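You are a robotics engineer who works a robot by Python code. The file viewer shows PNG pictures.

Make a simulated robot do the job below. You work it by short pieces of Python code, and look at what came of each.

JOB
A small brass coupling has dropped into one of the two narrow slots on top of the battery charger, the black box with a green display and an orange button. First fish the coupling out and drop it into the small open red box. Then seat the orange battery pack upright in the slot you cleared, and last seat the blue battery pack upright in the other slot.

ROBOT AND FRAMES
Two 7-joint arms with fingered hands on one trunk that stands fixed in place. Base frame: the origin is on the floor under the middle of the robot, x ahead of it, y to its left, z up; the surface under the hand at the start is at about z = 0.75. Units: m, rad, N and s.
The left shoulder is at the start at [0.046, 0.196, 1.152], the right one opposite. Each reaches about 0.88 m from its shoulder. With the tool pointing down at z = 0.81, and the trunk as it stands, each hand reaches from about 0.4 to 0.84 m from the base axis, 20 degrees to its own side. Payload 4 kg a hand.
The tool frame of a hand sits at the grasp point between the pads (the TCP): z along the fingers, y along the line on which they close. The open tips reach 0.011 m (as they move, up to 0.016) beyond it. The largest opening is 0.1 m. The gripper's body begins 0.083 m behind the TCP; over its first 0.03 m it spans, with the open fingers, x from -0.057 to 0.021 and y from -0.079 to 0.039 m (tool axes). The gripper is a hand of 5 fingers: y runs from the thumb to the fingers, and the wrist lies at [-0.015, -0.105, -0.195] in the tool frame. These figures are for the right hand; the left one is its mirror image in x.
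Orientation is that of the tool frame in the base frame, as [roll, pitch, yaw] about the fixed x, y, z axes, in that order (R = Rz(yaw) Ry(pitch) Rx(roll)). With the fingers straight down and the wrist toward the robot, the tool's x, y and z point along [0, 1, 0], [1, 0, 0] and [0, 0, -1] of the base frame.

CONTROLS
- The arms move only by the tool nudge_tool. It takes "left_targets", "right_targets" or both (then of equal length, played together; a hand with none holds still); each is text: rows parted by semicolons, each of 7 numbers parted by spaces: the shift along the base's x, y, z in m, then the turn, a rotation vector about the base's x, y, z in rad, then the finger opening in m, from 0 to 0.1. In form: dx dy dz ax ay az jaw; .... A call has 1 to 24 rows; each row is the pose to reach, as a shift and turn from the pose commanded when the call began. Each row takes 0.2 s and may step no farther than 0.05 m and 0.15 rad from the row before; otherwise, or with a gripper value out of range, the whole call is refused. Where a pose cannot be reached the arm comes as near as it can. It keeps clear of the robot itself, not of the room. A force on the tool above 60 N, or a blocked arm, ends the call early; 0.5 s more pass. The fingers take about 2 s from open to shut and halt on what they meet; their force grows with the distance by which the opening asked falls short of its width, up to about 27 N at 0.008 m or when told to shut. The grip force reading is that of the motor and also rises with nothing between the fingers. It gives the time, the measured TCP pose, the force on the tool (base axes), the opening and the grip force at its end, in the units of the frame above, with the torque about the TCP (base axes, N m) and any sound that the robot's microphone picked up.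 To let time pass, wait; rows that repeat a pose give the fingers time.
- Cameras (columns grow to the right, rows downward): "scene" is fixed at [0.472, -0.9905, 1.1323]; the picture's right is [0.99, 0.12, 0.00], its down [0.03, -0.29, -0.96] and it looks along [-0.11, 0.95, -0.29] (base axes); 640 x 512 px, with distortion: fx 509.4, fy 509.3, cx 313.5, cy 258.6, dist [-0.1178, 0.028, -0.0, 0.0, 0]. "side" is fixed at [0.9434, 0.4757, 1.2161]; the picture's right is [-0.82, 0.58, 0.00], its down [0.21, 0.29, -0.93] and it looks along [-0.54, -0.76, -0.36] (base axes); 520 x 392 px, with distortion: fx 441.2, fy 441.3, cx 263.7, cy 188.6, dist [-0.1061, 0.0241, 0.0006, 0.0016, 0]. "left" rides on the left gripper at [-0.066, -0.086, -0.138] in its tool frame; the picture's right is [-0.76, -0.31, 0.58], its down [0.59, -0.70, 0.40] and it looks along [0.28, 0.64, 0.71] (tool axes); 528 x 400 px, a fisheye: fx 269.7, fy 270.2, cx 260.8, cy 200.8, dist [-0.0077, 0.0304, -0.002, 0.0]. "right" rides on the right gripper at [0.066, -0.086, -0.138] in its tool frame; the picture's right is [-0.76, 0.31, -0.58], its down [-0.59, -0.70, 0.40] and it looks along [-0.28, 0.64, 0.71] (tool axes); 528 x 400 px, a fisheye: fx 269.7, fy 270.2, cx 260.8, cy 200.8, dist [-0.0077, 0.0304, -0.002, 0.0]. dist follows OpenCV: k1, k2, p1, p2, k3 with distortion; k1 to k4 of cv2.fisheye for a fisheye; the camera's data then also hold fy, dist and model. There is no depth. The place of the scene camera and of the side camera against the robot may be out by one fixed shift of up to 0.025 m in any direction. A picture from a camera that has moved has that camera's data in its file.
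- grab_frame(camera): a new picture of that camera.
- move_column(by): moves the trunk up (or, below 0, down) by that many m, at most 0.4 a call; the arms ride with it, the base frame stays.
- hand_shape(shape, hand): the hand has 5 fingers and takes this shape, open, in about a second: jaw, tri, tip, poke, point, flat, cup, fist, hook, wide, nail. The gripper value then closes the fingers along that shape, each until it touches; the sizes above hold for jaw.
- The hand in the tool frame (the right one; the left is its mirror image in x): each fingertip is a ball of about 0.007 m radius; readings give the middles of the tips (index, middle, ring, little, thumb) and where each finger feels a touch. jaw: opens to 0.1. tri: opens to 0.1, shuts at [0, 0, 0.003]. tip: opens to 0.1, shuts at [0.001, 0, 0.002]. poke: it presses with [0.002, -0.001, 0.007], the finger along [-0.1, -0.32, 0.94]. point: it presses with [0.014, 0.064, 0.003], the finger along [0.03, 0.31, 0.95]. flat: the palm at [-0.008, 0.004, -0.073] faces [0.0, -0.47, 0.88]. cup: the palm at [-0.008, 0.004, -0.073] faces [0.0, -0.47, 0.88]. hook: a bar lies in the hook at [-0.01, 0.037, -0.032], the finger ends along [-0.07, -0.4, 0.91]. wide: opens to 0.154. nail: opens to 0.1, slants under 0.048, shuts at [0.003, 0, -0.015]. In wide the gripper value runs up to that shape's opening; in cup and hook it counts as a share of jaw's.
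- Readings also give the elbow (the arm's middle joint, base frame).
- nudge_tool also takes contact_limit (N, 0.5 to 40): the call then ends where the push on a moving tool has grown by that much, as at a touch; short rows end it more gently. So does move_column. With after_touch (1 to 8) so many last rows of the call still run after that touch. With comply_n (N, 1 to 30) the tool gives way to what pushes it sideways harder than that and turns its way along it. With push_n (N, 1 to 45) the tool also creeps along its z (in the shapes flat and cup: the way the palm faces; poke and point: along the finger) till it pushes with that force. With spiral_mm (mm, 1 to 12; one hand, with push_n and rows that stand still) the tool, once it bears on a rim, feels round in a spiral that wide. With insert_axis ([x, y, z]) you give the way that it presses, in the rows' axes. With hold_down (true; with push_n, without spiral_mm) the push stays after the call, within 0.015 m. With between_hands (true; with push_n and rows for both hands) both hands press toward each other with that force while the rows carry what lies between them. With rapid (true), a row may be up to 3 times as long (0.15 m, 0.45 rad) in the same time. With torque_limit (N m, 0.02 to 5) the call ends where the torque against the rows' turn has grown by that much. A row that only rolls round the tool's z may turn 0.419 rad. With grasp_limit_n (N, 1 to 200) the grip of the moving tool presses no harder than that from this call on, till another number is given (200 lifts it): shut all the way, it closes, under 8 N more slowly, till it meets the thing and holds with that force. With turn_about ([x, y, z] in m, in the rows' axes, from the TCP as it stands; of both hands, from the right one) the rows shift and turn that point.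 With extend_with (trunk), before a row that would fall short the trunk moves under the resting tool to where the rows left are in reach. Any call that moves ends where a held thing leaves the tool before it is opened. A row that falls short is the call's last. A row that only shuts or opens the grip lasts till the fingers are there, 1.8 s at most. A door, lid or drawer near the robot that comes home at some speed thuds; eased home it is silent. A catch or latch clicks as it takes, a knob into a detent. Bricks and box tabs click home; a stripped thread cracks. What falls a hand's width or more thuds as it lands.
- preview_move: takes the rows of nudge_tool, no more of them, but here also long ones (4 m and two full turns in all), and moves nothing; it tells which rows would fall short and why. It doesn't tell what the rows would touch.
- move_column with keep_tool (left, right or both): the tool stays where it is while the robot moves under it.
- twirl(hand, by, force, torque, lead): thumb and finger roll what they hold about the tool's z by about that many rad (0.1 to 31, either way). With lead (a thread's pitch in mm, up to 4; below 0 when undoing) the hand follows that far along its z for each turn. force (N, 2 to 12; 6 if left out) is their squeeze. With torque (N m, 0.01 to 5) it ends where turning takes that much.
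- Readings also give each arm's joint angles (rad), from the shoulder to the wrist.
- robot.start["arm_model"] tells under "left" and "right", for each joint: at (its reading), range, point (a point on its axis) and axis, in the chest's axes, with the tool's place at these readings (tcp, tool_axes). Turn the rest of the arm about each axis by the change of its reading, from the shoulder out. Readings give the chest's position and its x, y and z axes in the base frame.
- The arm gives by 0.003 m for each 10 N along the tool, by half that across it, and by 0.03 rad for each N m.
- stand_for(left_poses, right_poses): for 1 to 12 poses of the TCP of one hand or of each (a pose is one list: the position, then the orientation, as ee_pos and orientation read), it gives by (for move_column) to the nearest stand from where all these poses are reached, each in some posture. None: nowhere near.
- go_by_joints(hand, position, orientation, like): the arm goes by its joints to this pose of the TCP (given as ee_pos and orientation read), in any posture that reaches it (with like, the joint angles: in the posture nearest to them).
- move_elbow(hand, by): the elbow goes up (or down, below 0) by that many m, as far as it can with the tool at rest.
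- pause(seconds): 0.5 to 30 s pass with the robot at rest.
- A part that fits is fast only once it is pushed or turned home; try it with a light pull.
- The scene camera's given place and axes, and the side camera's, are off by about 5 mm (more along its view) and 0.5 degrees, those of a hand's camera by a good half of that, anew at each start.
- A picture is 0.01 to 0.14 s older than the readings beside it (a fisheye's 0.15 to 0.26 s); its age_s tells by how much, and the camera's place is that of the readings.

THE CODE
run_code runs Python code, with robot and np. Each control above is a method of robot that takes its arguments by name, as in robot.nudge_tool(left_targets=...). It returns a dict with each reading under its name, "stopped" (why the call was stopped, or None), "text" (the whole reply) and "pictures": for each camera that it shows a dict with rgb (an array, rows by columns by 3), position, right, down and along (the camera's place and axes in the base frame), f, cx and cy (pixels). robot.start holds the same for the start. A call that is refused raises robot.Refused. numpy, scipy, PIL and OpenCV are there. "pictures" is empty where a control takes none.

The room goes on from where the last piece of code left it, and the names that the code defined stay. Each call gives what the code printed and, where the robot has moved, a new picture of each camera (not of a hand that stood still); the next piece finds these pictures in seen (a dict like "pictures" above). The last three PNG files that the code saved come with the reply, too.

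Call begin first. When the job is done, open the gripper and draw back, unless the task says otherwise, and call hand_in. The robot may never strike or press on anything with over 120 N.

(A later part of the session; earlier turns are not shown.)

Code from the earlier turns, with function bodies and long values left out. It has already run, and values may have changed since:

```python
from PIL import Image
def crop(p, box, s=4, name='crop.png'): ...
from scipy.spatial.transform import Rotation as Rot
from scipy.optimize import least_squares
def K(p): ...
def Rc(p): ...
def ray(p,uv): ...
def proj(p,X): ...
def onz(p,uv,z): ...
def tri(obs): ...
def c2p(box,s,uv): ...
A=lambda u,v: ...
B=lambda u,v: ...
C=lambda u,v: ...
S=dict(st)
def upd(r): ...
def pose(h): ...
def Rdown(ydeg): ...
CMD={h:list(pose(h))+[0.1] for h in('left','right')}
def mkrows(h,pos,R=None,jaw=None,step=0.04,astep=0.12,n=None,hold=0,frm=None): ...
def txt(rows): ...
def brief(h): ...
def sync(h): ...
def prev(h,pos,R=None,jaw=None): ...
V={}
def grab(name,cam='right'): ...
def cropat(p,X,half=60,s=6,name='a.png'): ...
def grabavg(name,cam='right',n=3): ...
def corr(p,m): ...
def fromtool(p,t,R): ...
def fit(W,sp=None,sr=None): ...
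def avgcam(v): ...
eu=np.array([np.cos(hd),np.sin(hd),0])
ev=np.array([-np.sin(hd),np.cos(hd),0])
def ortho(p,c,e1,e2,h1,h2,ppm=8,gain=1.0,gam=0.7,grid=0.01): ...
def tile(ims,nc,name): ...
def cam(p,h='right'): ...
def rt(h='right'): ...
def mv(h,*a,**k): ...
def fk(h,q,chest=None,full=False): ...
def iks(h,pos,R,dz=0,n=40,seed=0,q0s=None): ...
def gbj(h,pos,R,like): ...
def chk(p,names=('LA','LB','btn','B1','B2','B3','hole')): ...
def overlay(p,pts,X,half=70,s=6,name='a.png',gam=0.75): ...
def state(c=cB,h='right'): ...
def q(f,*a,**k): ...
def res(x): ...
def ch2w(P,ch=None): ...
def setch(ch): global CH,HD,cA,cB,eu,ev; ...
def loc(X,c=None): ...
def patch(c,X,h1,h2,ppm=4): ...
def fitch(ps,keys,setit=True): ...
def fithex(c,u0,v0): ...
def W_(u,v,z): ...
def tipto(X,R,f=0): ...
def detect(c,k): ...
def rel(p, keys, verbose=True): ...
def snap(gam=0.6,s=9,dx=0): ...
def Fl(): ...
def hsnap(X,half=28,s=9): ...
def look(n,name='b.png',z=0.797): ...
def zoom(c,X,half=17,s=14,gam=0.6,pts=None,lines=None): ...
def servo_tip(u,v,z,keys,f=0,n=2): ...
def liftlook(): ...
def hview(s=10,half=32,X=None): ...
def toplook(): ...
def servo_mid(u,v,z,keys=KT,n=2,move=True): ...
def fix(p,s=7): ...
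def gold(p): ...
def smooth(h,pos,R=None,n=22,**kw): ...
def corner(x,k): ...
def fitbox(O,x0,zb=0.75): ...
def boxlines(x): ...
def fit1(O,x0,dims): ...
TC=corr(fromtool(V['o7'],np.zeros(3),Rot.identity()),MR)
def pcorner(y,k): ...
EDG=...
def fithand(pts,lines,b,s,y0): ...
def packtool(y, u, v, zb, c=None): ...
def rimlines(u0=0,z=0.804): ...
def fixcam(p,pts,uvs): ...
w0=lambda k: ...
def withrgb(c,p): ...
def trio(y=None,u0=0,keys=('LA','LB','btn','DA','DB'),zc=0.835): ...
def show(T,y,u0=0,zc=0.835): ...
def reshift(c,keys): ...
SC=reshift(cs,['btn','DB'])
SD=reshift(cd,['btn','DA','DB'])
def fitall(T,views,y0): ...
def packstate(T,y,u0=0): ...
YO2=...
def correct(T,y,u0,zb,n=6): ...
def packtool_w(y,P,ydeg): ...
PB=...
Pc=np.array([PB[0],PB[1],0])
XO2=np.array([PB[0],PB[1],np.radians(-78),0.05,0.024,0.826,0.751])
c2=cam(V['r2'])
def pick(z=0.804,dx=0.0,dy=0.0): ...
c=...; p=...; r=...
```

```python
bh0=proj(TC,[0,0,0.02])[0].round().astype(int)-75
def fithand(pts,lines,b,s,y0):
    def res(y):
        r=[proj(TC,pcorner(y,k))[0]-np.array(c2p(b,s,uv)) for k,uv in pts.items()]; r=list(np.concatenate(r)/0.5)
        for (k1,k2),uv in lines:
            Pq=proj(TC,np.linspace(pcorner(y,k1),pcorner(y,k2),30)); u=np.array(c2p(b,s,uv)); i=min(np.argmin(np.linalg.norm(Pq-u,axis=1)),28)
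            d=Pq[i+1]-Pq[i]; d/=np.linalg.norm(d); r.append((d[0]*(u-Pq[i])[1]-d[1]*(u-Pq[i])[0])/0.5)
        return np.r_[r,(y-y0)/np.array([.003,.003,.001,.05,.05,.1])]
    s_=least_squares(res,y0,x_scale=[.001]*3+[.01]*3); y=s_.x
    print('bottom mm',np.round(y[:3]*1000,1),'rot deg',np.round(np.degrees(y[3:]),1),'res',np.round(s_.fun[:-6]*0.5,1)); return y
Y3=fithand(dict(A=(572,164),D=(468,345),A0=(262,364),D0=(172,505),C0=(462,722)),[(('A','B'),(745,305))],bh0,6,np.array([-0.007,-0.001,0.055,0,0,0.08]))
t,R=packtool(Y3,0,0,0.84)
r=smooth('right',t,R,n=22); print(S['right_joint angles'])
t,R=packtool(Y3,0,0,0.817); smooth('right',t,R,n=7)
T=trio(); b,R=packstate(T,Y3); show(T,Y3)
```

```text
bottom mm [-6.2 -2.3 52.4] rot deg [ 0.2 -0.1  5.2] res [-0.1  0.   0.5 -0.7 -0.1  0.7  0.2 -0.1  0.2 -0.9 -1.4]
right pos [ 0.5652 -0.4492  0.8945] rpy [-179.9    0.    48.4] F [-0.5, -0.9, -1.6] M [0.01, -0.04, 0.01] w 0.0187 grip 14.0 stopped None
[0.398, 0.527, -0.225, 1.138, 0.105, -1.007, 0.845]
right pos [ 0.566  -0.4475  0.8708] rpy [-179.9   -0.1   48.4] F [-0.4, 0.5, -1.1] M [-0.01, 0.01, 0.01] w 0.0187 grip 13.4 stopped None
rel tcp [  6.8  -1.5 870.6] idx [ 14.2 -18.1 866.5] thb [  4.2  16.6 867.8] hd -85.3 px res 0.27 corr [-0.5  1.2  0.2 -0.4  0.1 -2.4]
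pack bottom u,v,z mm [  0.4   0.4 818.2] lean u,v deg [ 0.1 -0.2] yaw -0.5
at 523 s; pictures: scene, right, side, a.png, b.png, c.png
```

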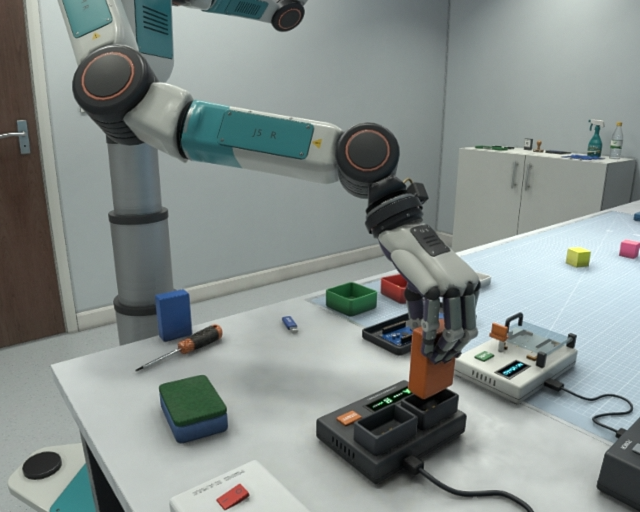

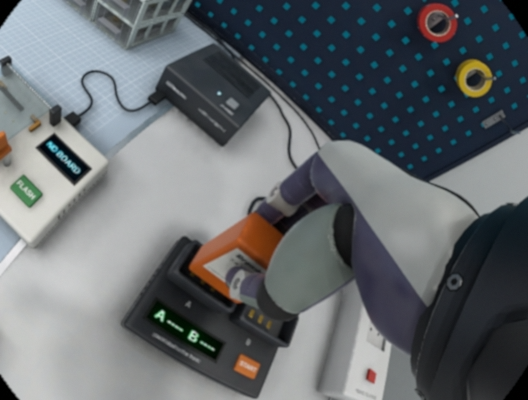

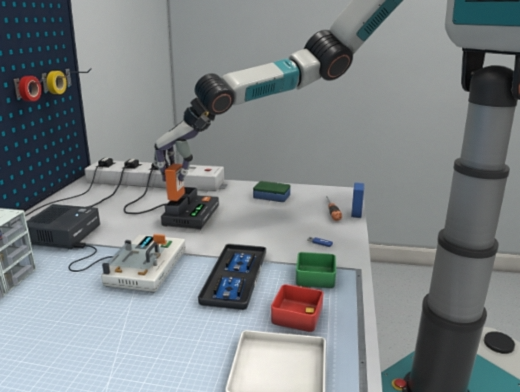

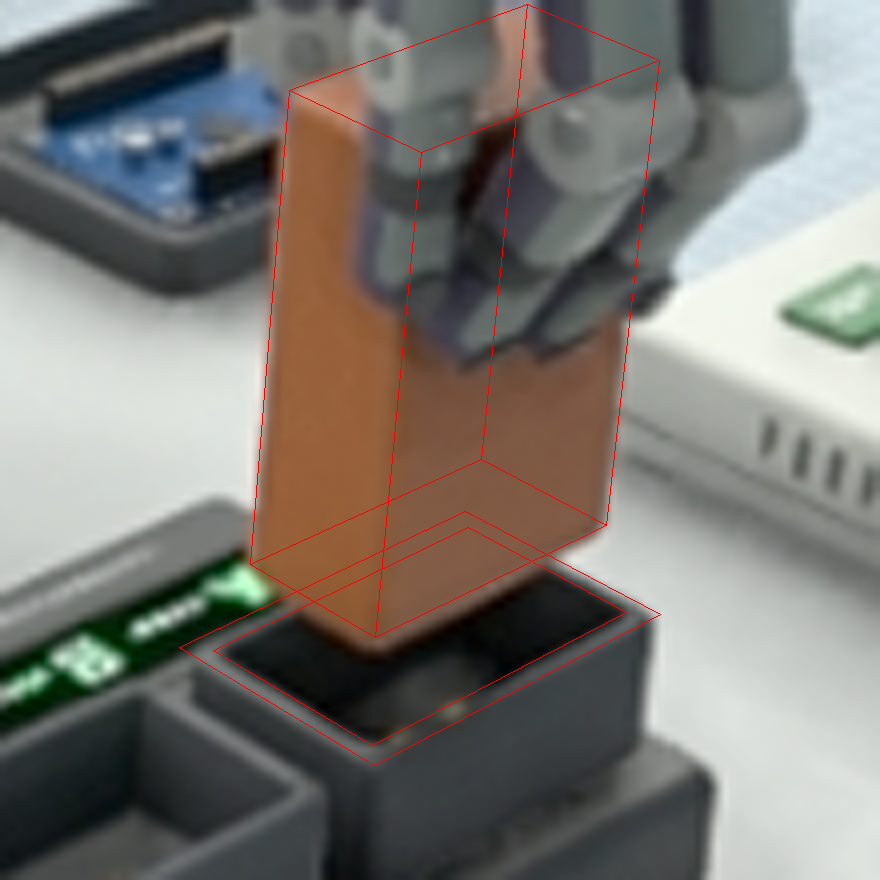

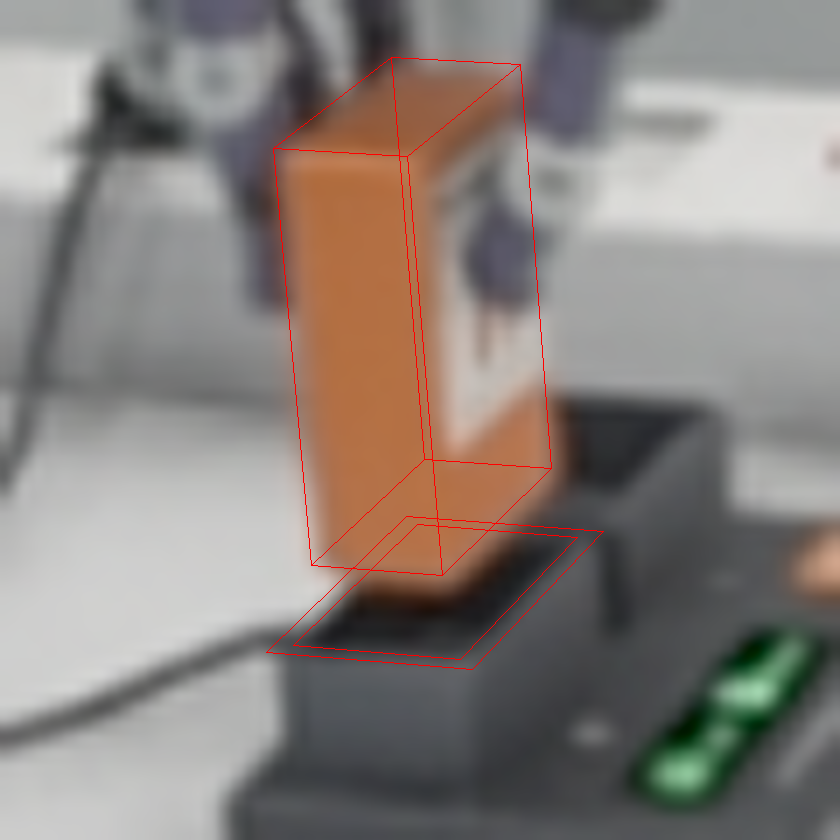

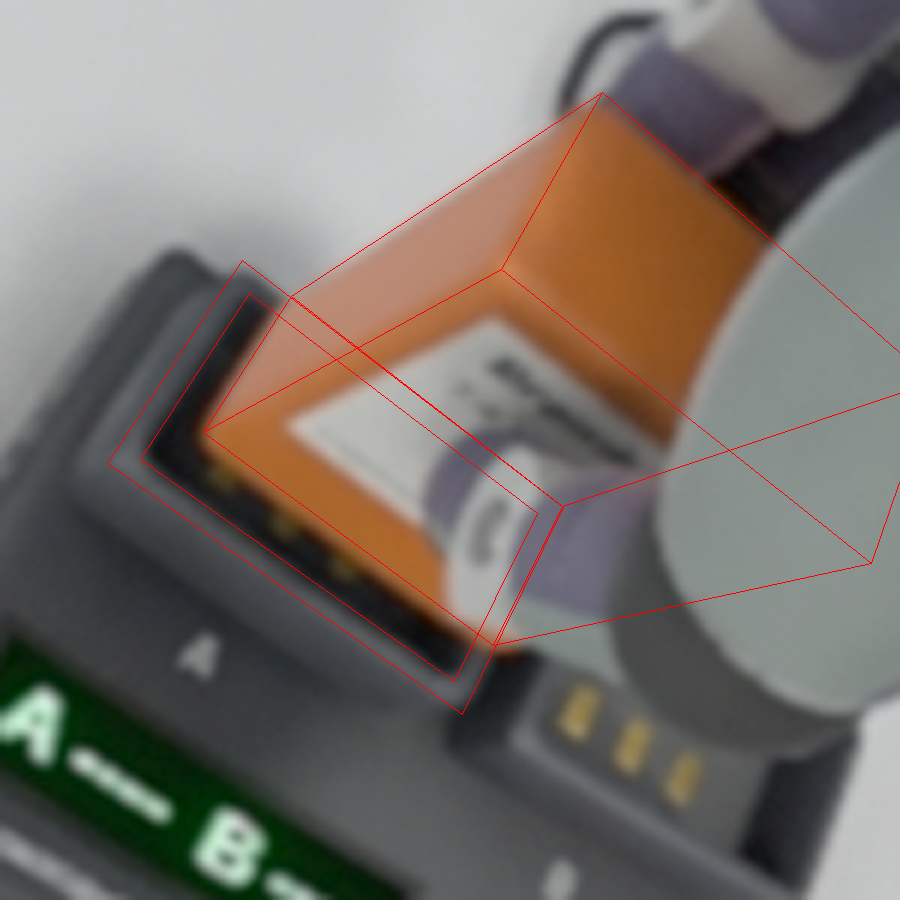

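```python
mv('right',CMD['right'][0]-0.0005*ev-0.0003*eu+[0,0,-0.006],step=0.002,hold=1)
z1=pose('right')[0][2]
r=mv('right',CMD['right'][0]+[0,0,-0.033],step=0.0015,contact_limit=3)
print('sank mm',(z1-pose('right')[0][2])*1000,[l for l in r['text'].split('\n') if 'sound' in l or 'click' in l])
p=grabavg('h',n=3); print(S['right_mean force'])
Image.fromarray(ortho(cam(p),W_(-0.03,0.04,0.7803),-eu,-ev,0.075,0.04,7,1.2,grid=None)).save('a.png')
```

```text
right pos [ 0.5656 -0.4498  0.8658] rpy [-179.9    0.    48.4] F [-0.4, -0.6, -1.4] M [-0.01, -0.02, 0.0] w 0.0187 grip 13.6 stopped None
right pos [ 0.5648 -0.4507  0.8382] rpy [-179.9    0.    48.4] F [-0.1, -0.6, -0.6] M [-0.01, 0.05, -0.04] w 0.02 grip 14.2 stopped stopped in row 20 (right hand): the force on the tool changed by as much as was asked; the commanded pose now lies on the row's line, as far along as the tool got
sank mm 27.60000000000007 []
[-0.05, -0.3, -0.65]
at 529 s; pictures: scene, right, side, a.png
```

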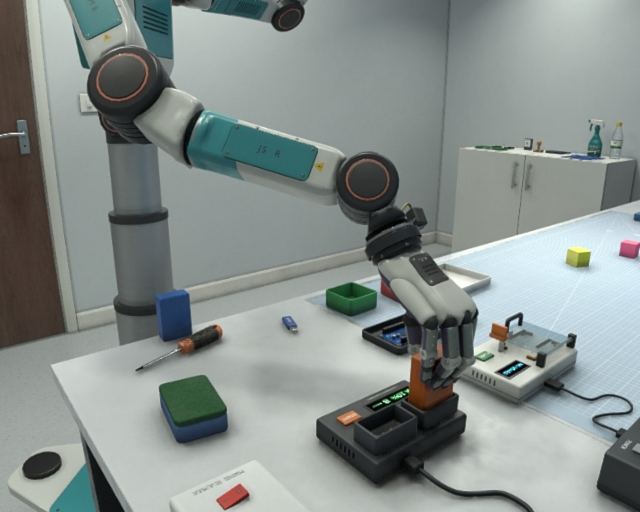

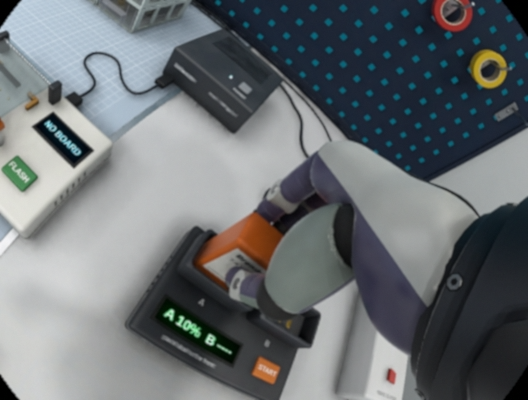

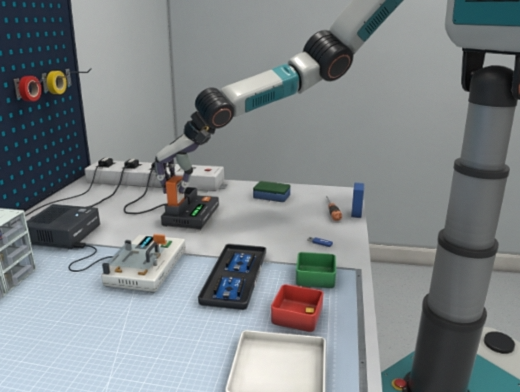

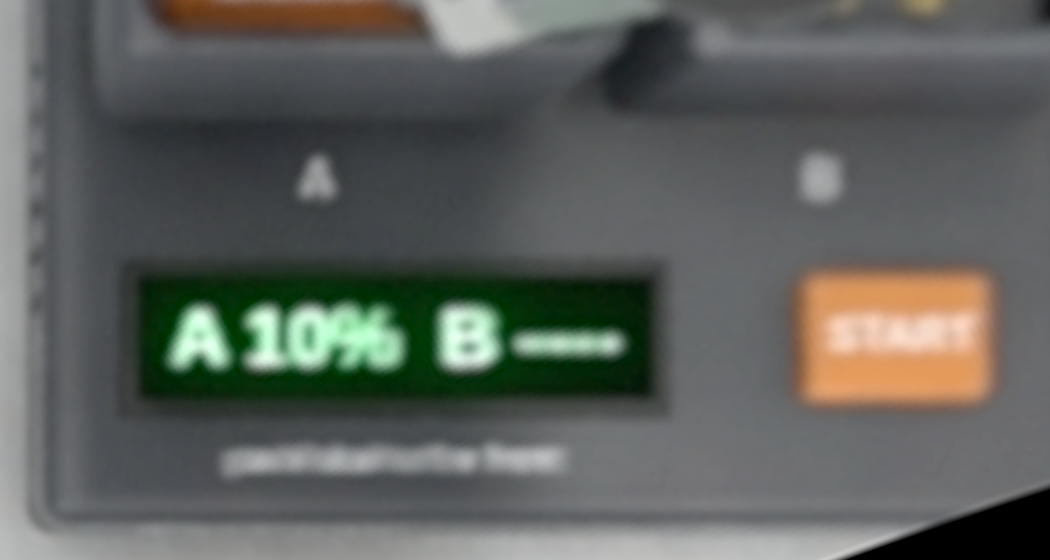

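```python
def seat_release():
    z1=pose('right')[0][2]
    r=mv('right',hold=8,push_n=5); print('sank mm %.1f'%((z1-pose('right')[0][2])*1000),S.get('right_mean force'),[l for l in r['text'].split('\n') if 'sound' in l or 'click' in l])
    upd(robot.pause(seconds=0.6)); print(S['right_mean force'])
    F=S['right_mean force'][2]
    if F>1.5: mv('right',CMD['right'][0]+[0,0,min(0.0003*F,0.0015)],hold=3); print(S['right_mean force'])
    mv('right',jaw=0.018,hold=3,grasp_limit_n=4)
    mv('right',jaw=0.05,hold=6)
    r=mv('right',CMD['right'][0]+[0,0,0.075],step=0.008,contact_limit=4)
seat_release()
p=grabavg('h',n=3); cropat(cam(p),W_(-0.02,0.01,0.81),85,5,'a.png')
qq=grabavg('x','scene',n=3); cropat(qq,W_(-0.04,0,0.82),60,7,'b.png')
```

```text
right pos [ 0.565  -0.4509  0.8378] rpy [179.7  -0.1  48.8] F [0.4, 0.2, 3.8] M [-0.02, 0.02, 0.02] w 0.02 grip 13.9 stopped None
sank mm 0.5 [-0.4, 0.14, 3.29] []
[-0.72, 0.42, 4.35]
right pos [ 0.5653 -0.4511  0.838 ] rpy [179.9   0.1  48.8] F [-1.8, 0.5, 4.0] M [0.03, 0.05, 0.02] w 0.0192 grip 13.9 stopped None
[-0.85, 0.53, 2.84]
right pos [ 0.5657 -0.4503  0.8398] rpy [179.9   0.1  48.8] F [-0.6, -0.6, 0.7] M [0.01, 0.04, 0.01] w 0.0202 grip 0.6 stopped None
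right pos [ 0.5657 -0.4502  0.8395] rpy [179.9   0.1  48.8] F [1.1, -0.6, -0.5] M [-0.01, 0.01, 0.04] w 0.051 grip 0.1 stopped None
right pos [ 0.5641 -0.4504  0.9121] rpy [179.9  -0.1  48.8] F [-0.6, 0.0, -0.4] M [0.0, 0.02, -0.02] w 0.051 grip 0.1 stopped None
a.png box (122, 217, 292, 387) s 5
b.png box (355, 335, 475, 455) s 7
at 542 s; pictures: scene, right, side, a.png, b.png
```

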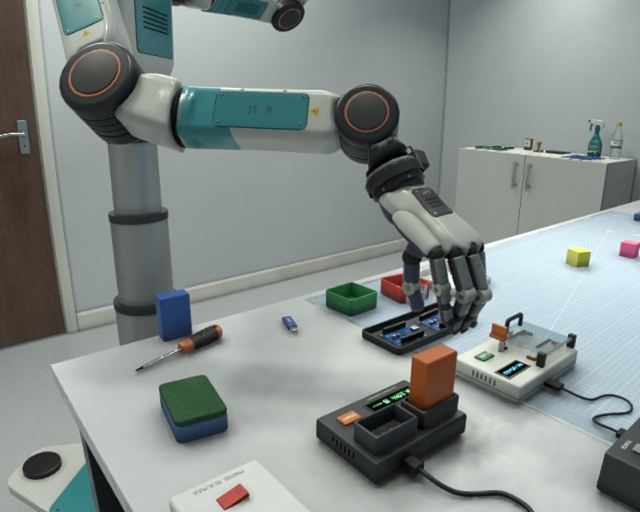

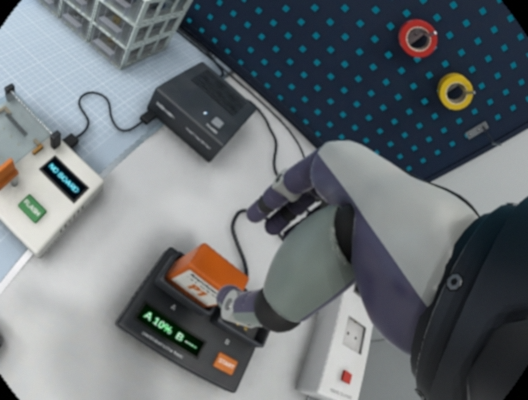

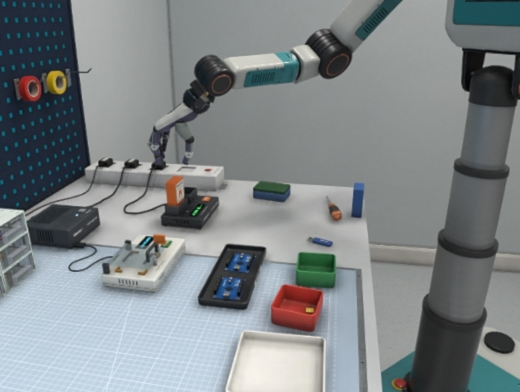

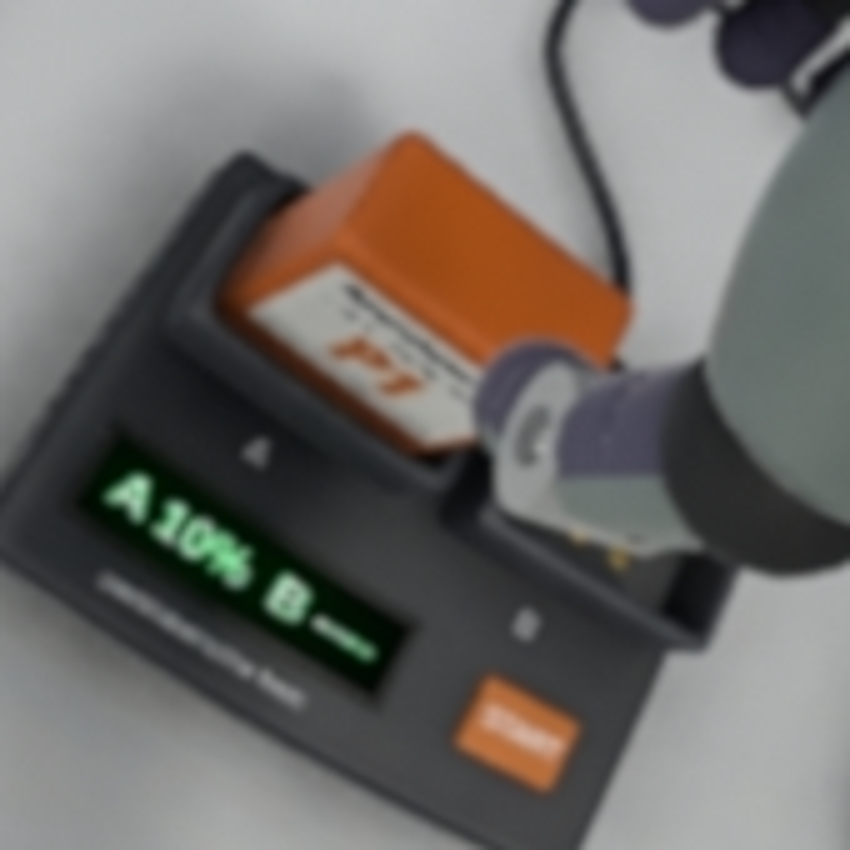

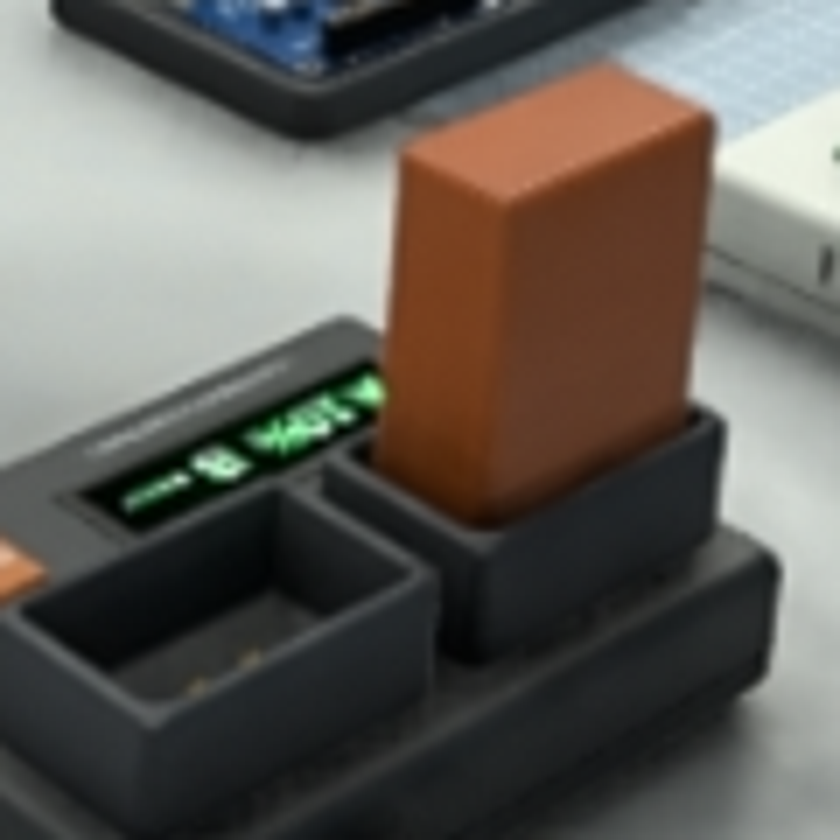

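```python
c2=cam(V['r2']); crop(c2,(95,20,185,110),9,'a.png')
ps=grabavg('s','scene',n=3); crop(ps,(140,275,210,355),10,'b.png')
pd=grabavg('d','side',n=3); crop(pd,(335,172,385,228),14,'c.png')
```

```text
at 543 s; pictures: scene, side, a.png, b.png, c.png
```

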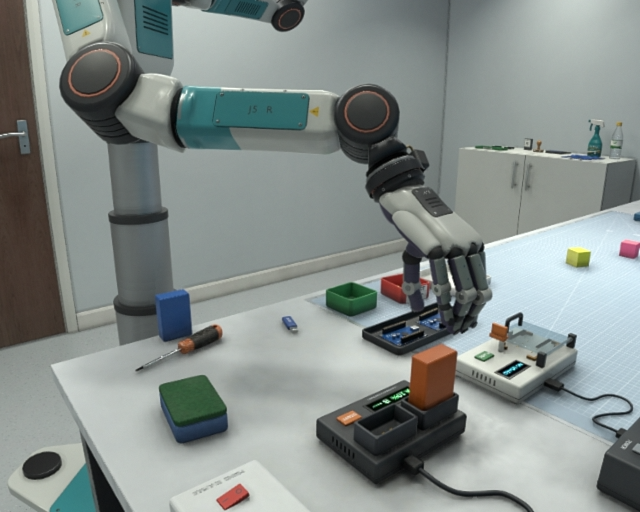

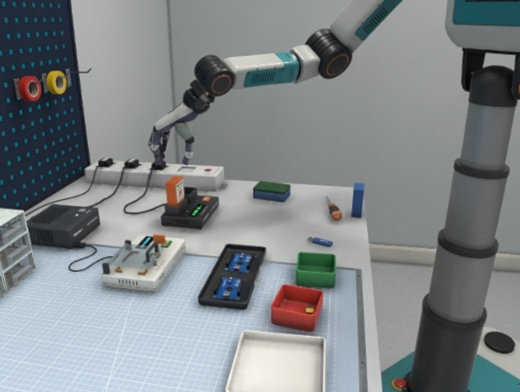

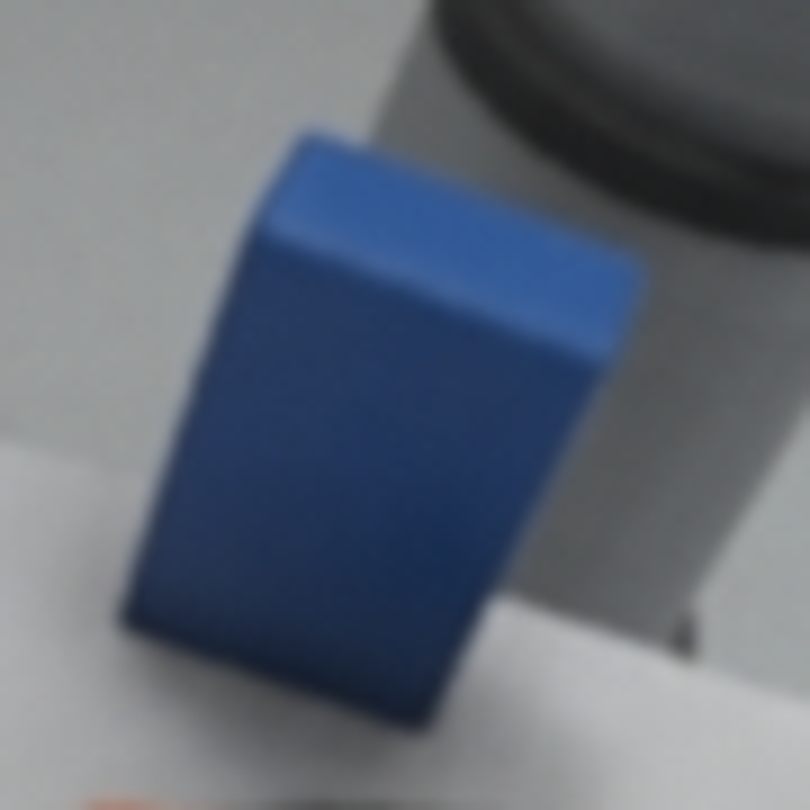

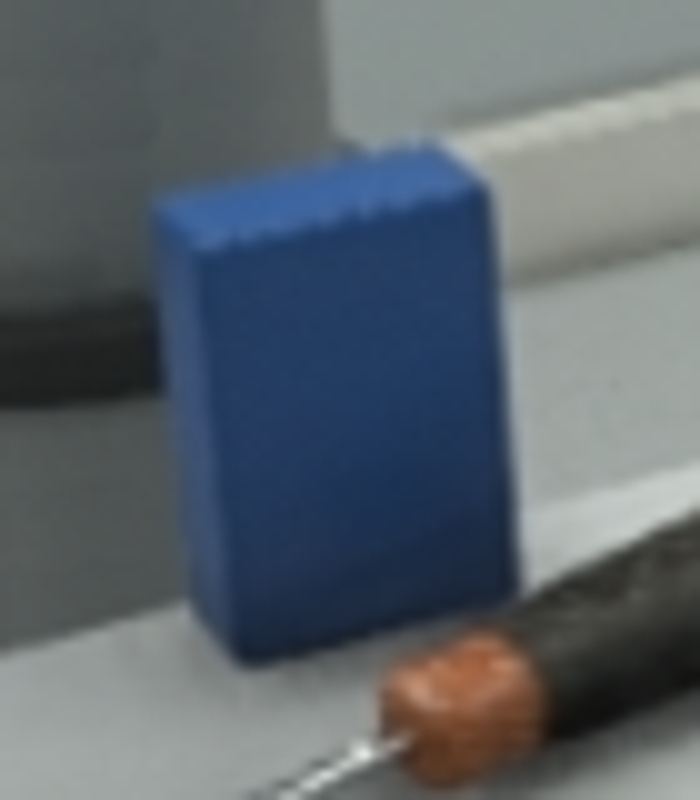

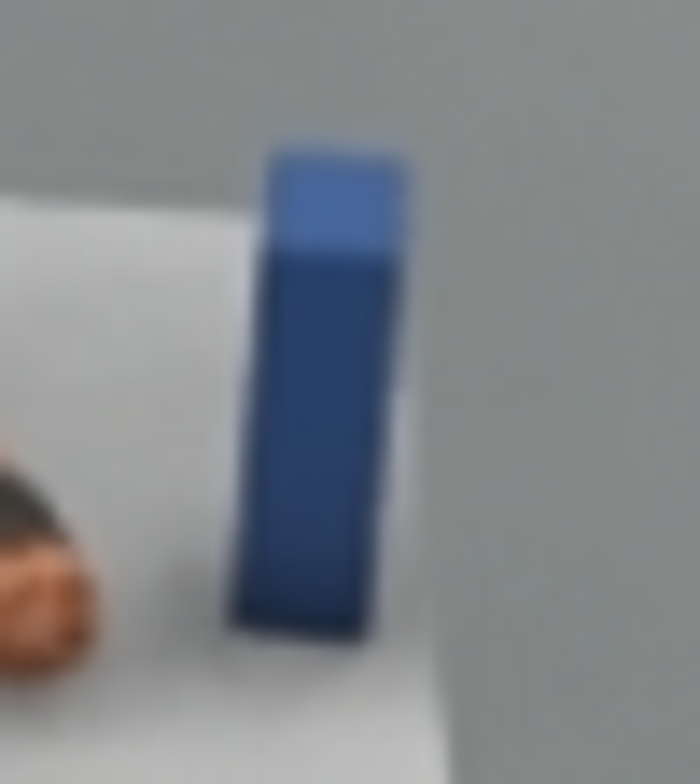

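```python
OBk=[(c2,(95,20),9,dict(B=(250,228),A=(605,372),D=(655,258),C=(305,118),B0=(115,622),A0=(427,738))),
 (SC,(140,275),10,dict(C=(152,200),B=(203,255),A=(492,188),D=(435,138),B0=(240,672),A0=(525,605),C0=(190,612))),
 (SD,(335,172),14,dict(A=(258,252),D=(403,257),B=(266,146),C=(412,152),A0=(226,632),D0=(367,644)))]
XB=fitbox(OBk,[0.158,-0.233,np.radians(-48),0.05,0.024,0.826,0.75]); fit1(OBk[:1],XB,(0.05,0.024,0.076))
thB=np.degrees(XB[2]); RBk=Rdown(thB); TB=np.array([XB[0],XB[1],0])+0.006*RBk.apply([1,0,0])
p0=CMD['right'][0]
way=[([0.42,-0.36,0.92],Rdown(-45)),(TB+[0,0,0.90],RBk),(TB+[0,0,0.804],RBk)]
rows=[];frm=CMD['right'][:2]
for P_,R_ in way:
    for a in np.arange(1,6)/5:
        Pq=frm[0]+(np.array(P_)-frm[0])*a; Rq=Rot.from_rotvec((R_*frm[1].inv()).as_rotvec()*a)*frm[1]
        rows.append(np.r_[Pq-p0,(Rq*CMD['right'][1].inv()).as_rotvec(),0.05])
    frm=[np.array(P_),R_]
print(robot.preview_move(right_targets=txt(rows))['text'])
```

```text
[ 0.1584 -0.2282 -0.8509  0.0509  0.0265  0.8251  0.7502] th -48.8 rms 0.91
[ 0.1614 -0.2297 -0.8475  0.05    0.024   0.8267  0.7507] th -48.6 rms 0.60
every row is in reach
right fingertips at the last pose, as now bent (base frame): [[0.188, -0.244, 0.798], [0.176, -0.256, 0.799], [0.163, -0.266, 0.802], [0.154, -0.277, 0.815], [0.141, -0.199, 0.799]]
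at 543 s; pictures: scene, side
```

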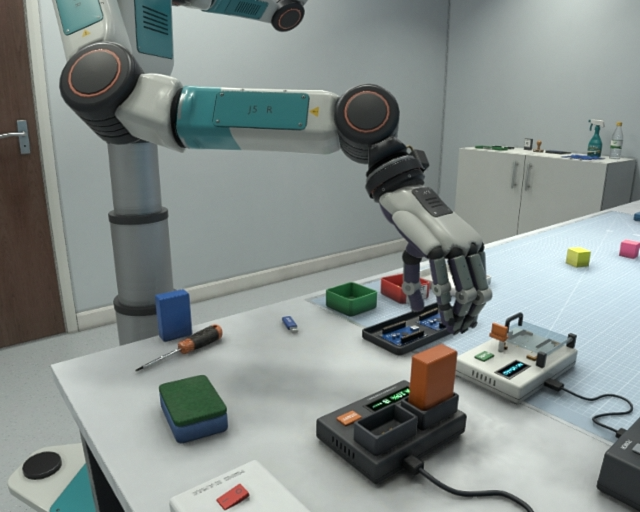

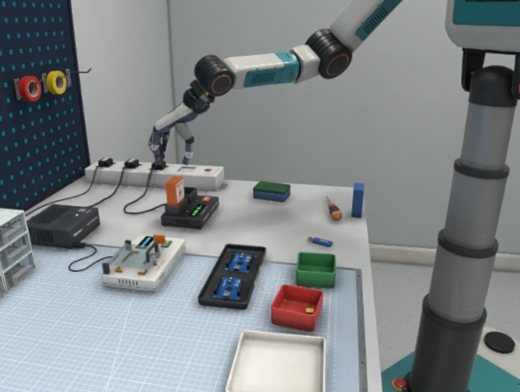

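```python
mv('right',[0.42,-0.36,0.92],Rdown(-45),step=0.025,grasp_limit_n=200)
mv('right',TB+[0,0,0.90],RBk,step=0.02); print(S['right_joint angles'],S['right_elbow'])
mv('right',TB+[0,0,0.86],step=0.01,hold=2)
p=grabavg('b1',n=3); c=cam(p); XBm=np.r_[XB[:3],0.05,0.024,0.826,0.751]
bb=proj(c,[XB[0],XB[1],0.81])[0].round().astype(int)-70
Image.fromarray(zoom(c,[XB[0],XB[1],0.81],70,6,0.7,lines=boxlines(XBm))).save('a.png')
```

```text
right pos [ 0.421  -0.3587  0.918 ] rpy [180.    0.2  44.9] F [0.5, 0.8, 0.0] M [0.02, 0.02, -0.01] w 0.051 grip 0.0 stopped None
right pos [ 0.1614 -0.2226  0.898 ] rpy [180.    0.1  41.5] F [-0.2, 0.5, -0.1] M [0.04, 0.02, 0.01] w 0.051 grip 0.2 stopped None
[-0.792, 0.356, -0.365, 2.306, -0.675, -1.344, 1.47] [-0.1904, -0.3053, 1.164]
right pos [ 0.1633 -0.2244  0.8594] rpy [180.    0.1  41.5] F [0.5, -0.2, -0.3] M [0.0, 0.02, 0.0] w 0.051 grip 0.1 stopped None
at 551 s; pictures: scene, right, side, a.png
```

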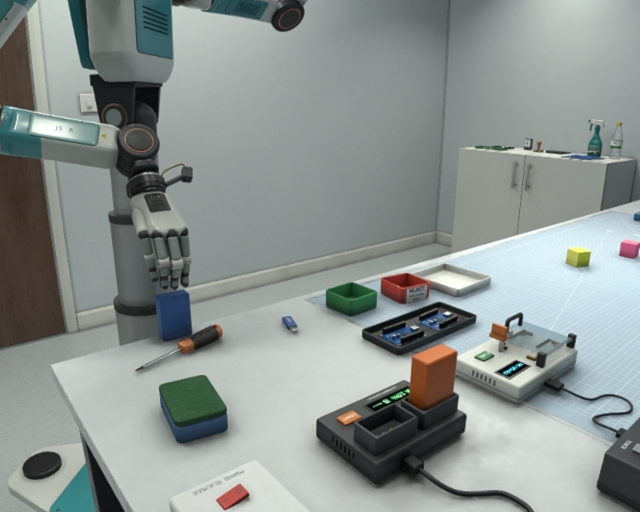

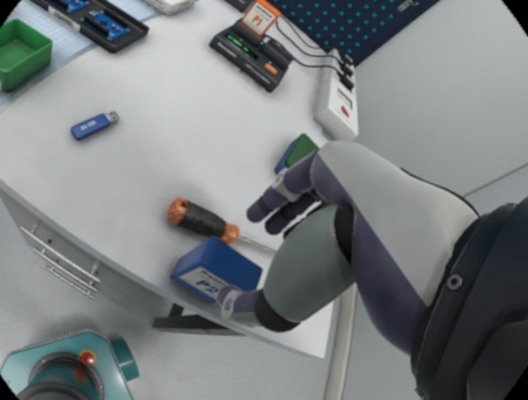

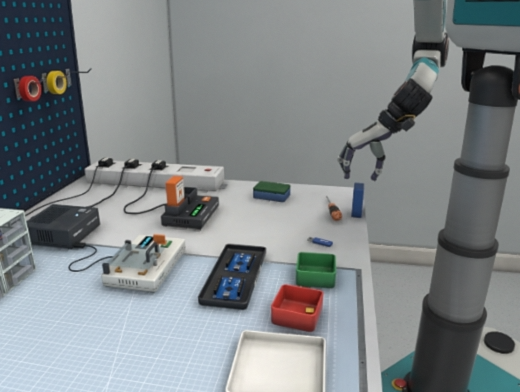

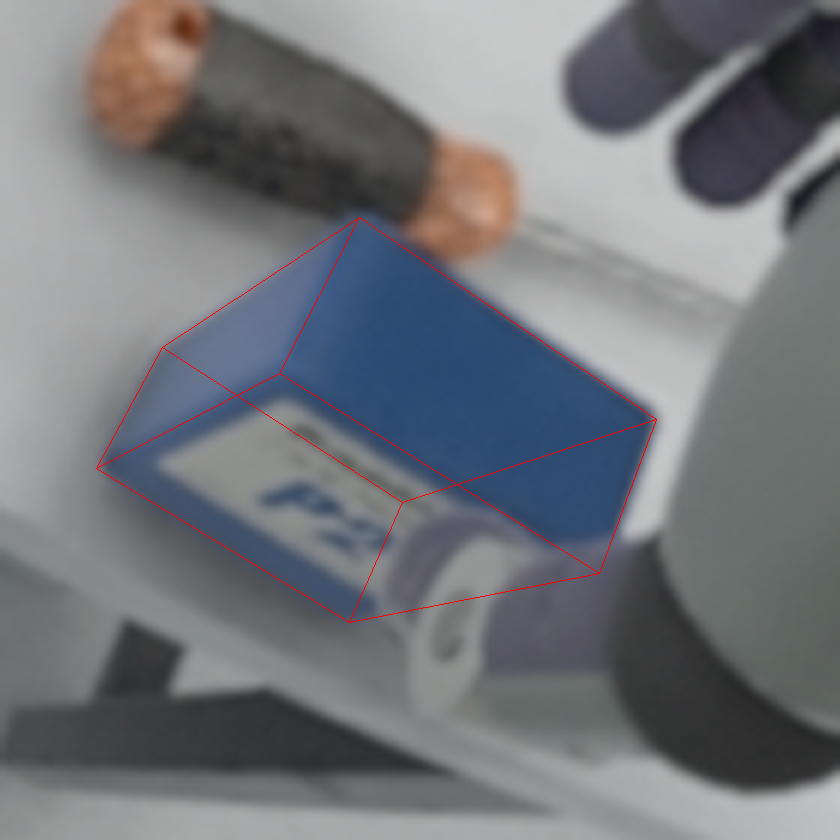

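```python
if pick(dx=0.0,dy=0.0005):
    r=smooth('right',CMD['right'][0]+[0,0,0.07],n=10)
    p=grabavg('i3',n=3); c=dict(TC); c['rgb']=p['rgb']; print(S.get('right_touch'),S['right_mean force'])
    Image.fromarray(zoom(c,[0,0,0.02],75,6,0.6,lines=[(pcorner(Y3,a),pcorner(Y3,b)) for a,b in EDG])).save('c.png')
```

```text
right pos [ 0.1622 -0.2254  0.8016] rpy [180.    0.1  41.5] F [-0.1, 0.3, 1.1] M [0.03, 0.0, 0.01] w 0.051 grip 0.1 stopped None
right pos [ 0.162  -0.2254  0.8018] rpy [180.    0.1  41.5] F [0.8, 0.8, -0.1] M [-0.02, -0.02, -0.04] w 0.0329 grip 0.0 stopped None
right pos [ 0.162  -0.2255  0.8018] rpy [180.    0.1  41.5] F [0.1, -0.8, 0.6] M [0.0, -0.01, -0.02] w 0.0202 grip 5.9 stopped None
[[0.0063, 0.0169, 0.0039], [-0.0102, 0.0168, 0.0035], [-0.0276, 0.0164, 0.0005], [-0.0416, 0.0132, -0.0111], [0.0012, -0.0203, 0.0034]] [[0.0061, 0.0121, 0.0047], [-0.0105, 0.0113, 0.0037], [-0.0267, 0.0095, -0.0001], None, [0.0002, -0.0136, 0.0037]]
right pos [ 0.162  -0.2254  0.8016] rpy [180.    0.1  41.5] F [-0.8, 0.0, -0.9] M [0.01, -0.01, -0.01] w 0.0198 grip 14.0 stopped None
[[0.0063, 0.0169, 0.0039], [-0.0108, 0.0155, 0.0034], [-0.0281, 0.0146, 0.0004], [-0.0416, 0.0132, -0.0111], [0.0015, -0.0186, 0.003]] [[0.0059, 0.0119, 0.0039], [-0.011, 0.0108, 0.0042], [-0.0272, 0.0109, -0.0001], None, [0.0001, -0.0144, 0.0039]]
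right pos [ 0.1625 -0.225   0.8136] rpy [-180.     0.1   41.5] F [-0.2, 0.2, -1.3] M [0.04, -0.04, -0.01] w 0.0198 grip 13.9 stopped None
[0.01, -0.05, -0.91]
right pos [ 0.1639 -0.2237  0.8841] rpy [-180.     0.1   41.4] F [-0.5, 0.5, -0.9] M [-0.01, 0.02, -0.01] w 0.0199 grip 14.2 stopped None
[[0.0067, 0.0122, 0.0052], [-0.0104, 0.0108, 0.0036], [-0.0273, 0.0099, 0.0018], None, [0.0003, -0.0138, 0.0032]] [0.04, -0.03, -1.0]
at 564 s; pictures: scene, right, side, c.png
```

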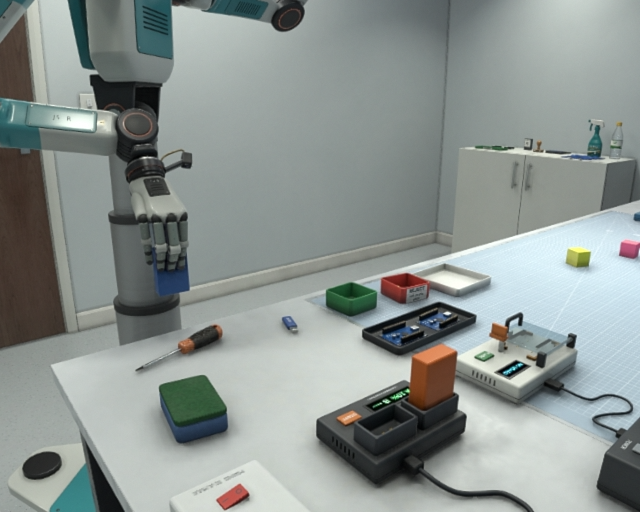

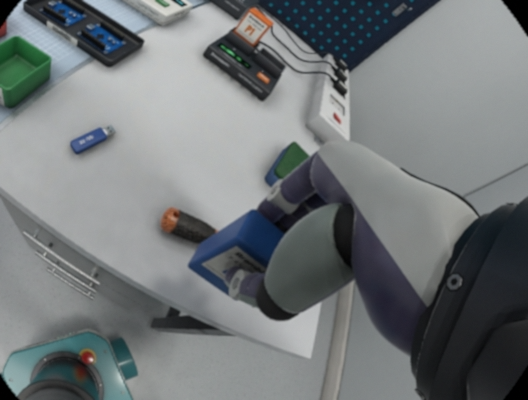

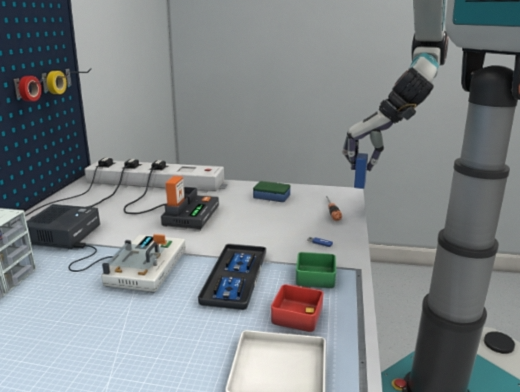

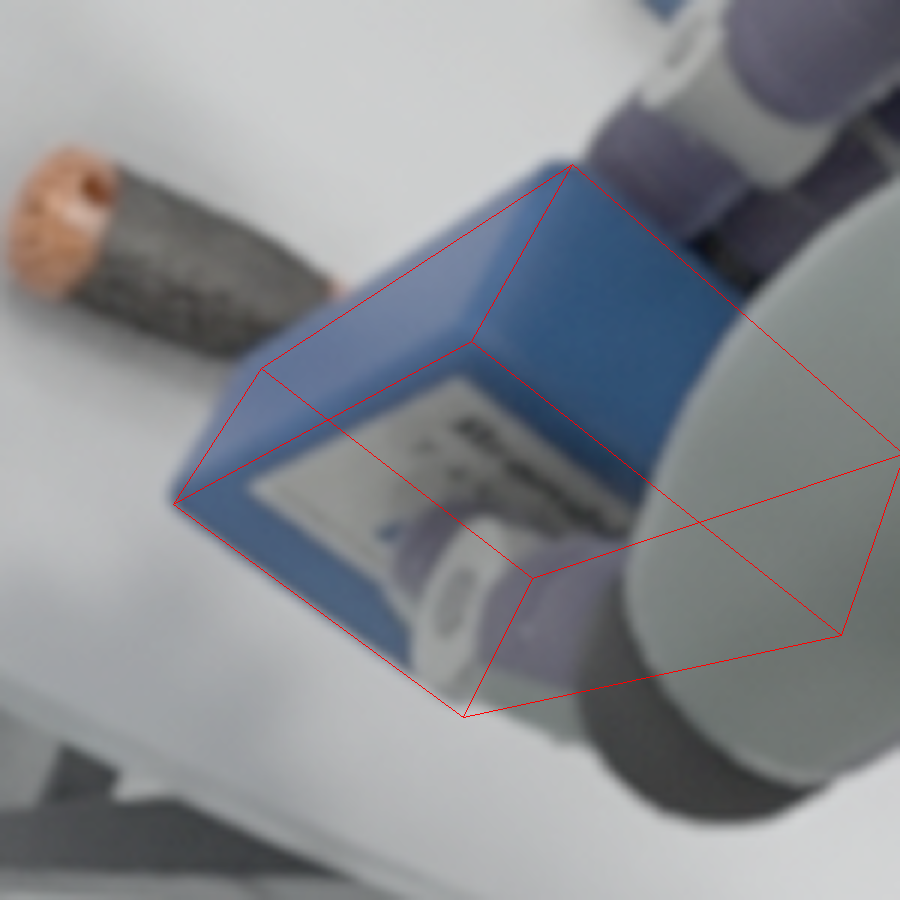

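```python
Y4=fithand(dict(A=(563,147),D=(461,332),A0=(250,358),D0=(162,498)),[(('A','B'),(745,294)),(('D0','C0'),(408,672))],bh0,6,np.array([-0.005,-0.002,0.053,0,0,0.08]))
t,R=packtool(Y4,-0.072,0,0.842)
prev('right',t,R)
mid=(CMD['right'][0]+t)/2
r=smooth('right',mid,R,n=18)
if not r['stopped']: r=smooth('right',t,R,n=18); print(S['right_joint angles'])
t,R=packtool(Y4,-0.072,0,0.818); smooth('right',t,R,n=7)
T=trio(keys=('LA','LB','btn','A3'[:0] or 'LA')); b,R=packstate(T,Y4,-0.072); show(T,Y4,-0.072)
```

```text
bottom mm [-4.1 -2.1 51.2] rot deg [0.4 0.1 3.5] res [-0.4  0.1  0.6 -0.5 -0.2  0.   0.3  0.  -1.   0.4]
every row is in reach
right fingertips at the last pose, as now bent (base frame): [[0.526, -0.507, 0.887], [0.514, -0.518, 0.888], [0.503, -0.53, 0.891], [0.49, -0.539, 0.903], [0.495, -0.487, 0.888]]
right pos [ 0.3355 -0.3619  0.8881] rpy [179.9   0.3  47. ] F [-0.7, 1.0, -1.4] M [-0.01, -0.02, 0.03] w 0.0193 grip 14.1 stopped None
right pos [ 0.5078 -0.498   0.8916] rpy [-180.     0.2   47. ] F [0.2, 0.1, -1.2] M [0.04, 0.01, -0.05] w 0.0193 grip 13.9 stopped None
[0.229, 0.665, -0.183, 1.267, 0.202, -0.984, 0.88]
right pos [ 0.509  -0.4995  0.8684] rpy [180.    0.2  46.9] F [0.3, -0.2, -1.4] M [-0.01, 0.01, 0.02] w 0.0193 grip 13.8 stopped None
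rel tcp [-67.6   1.7 868. ] idx [-60.4 -14.9 864. ] thb [-68.6  20.1 865.1] hd -86.9 px res 0.16 corr [-0.7  1.4 -0.3  0.2  0.  -3.7]
pack bottom u,v,z mm [ -0.1   3.5 816.8] lean u,v deg [ 0.2 -0.4] yaw -0.3
at 575 s; pictures: scene, right, side, a.png, b.png, c.png
```

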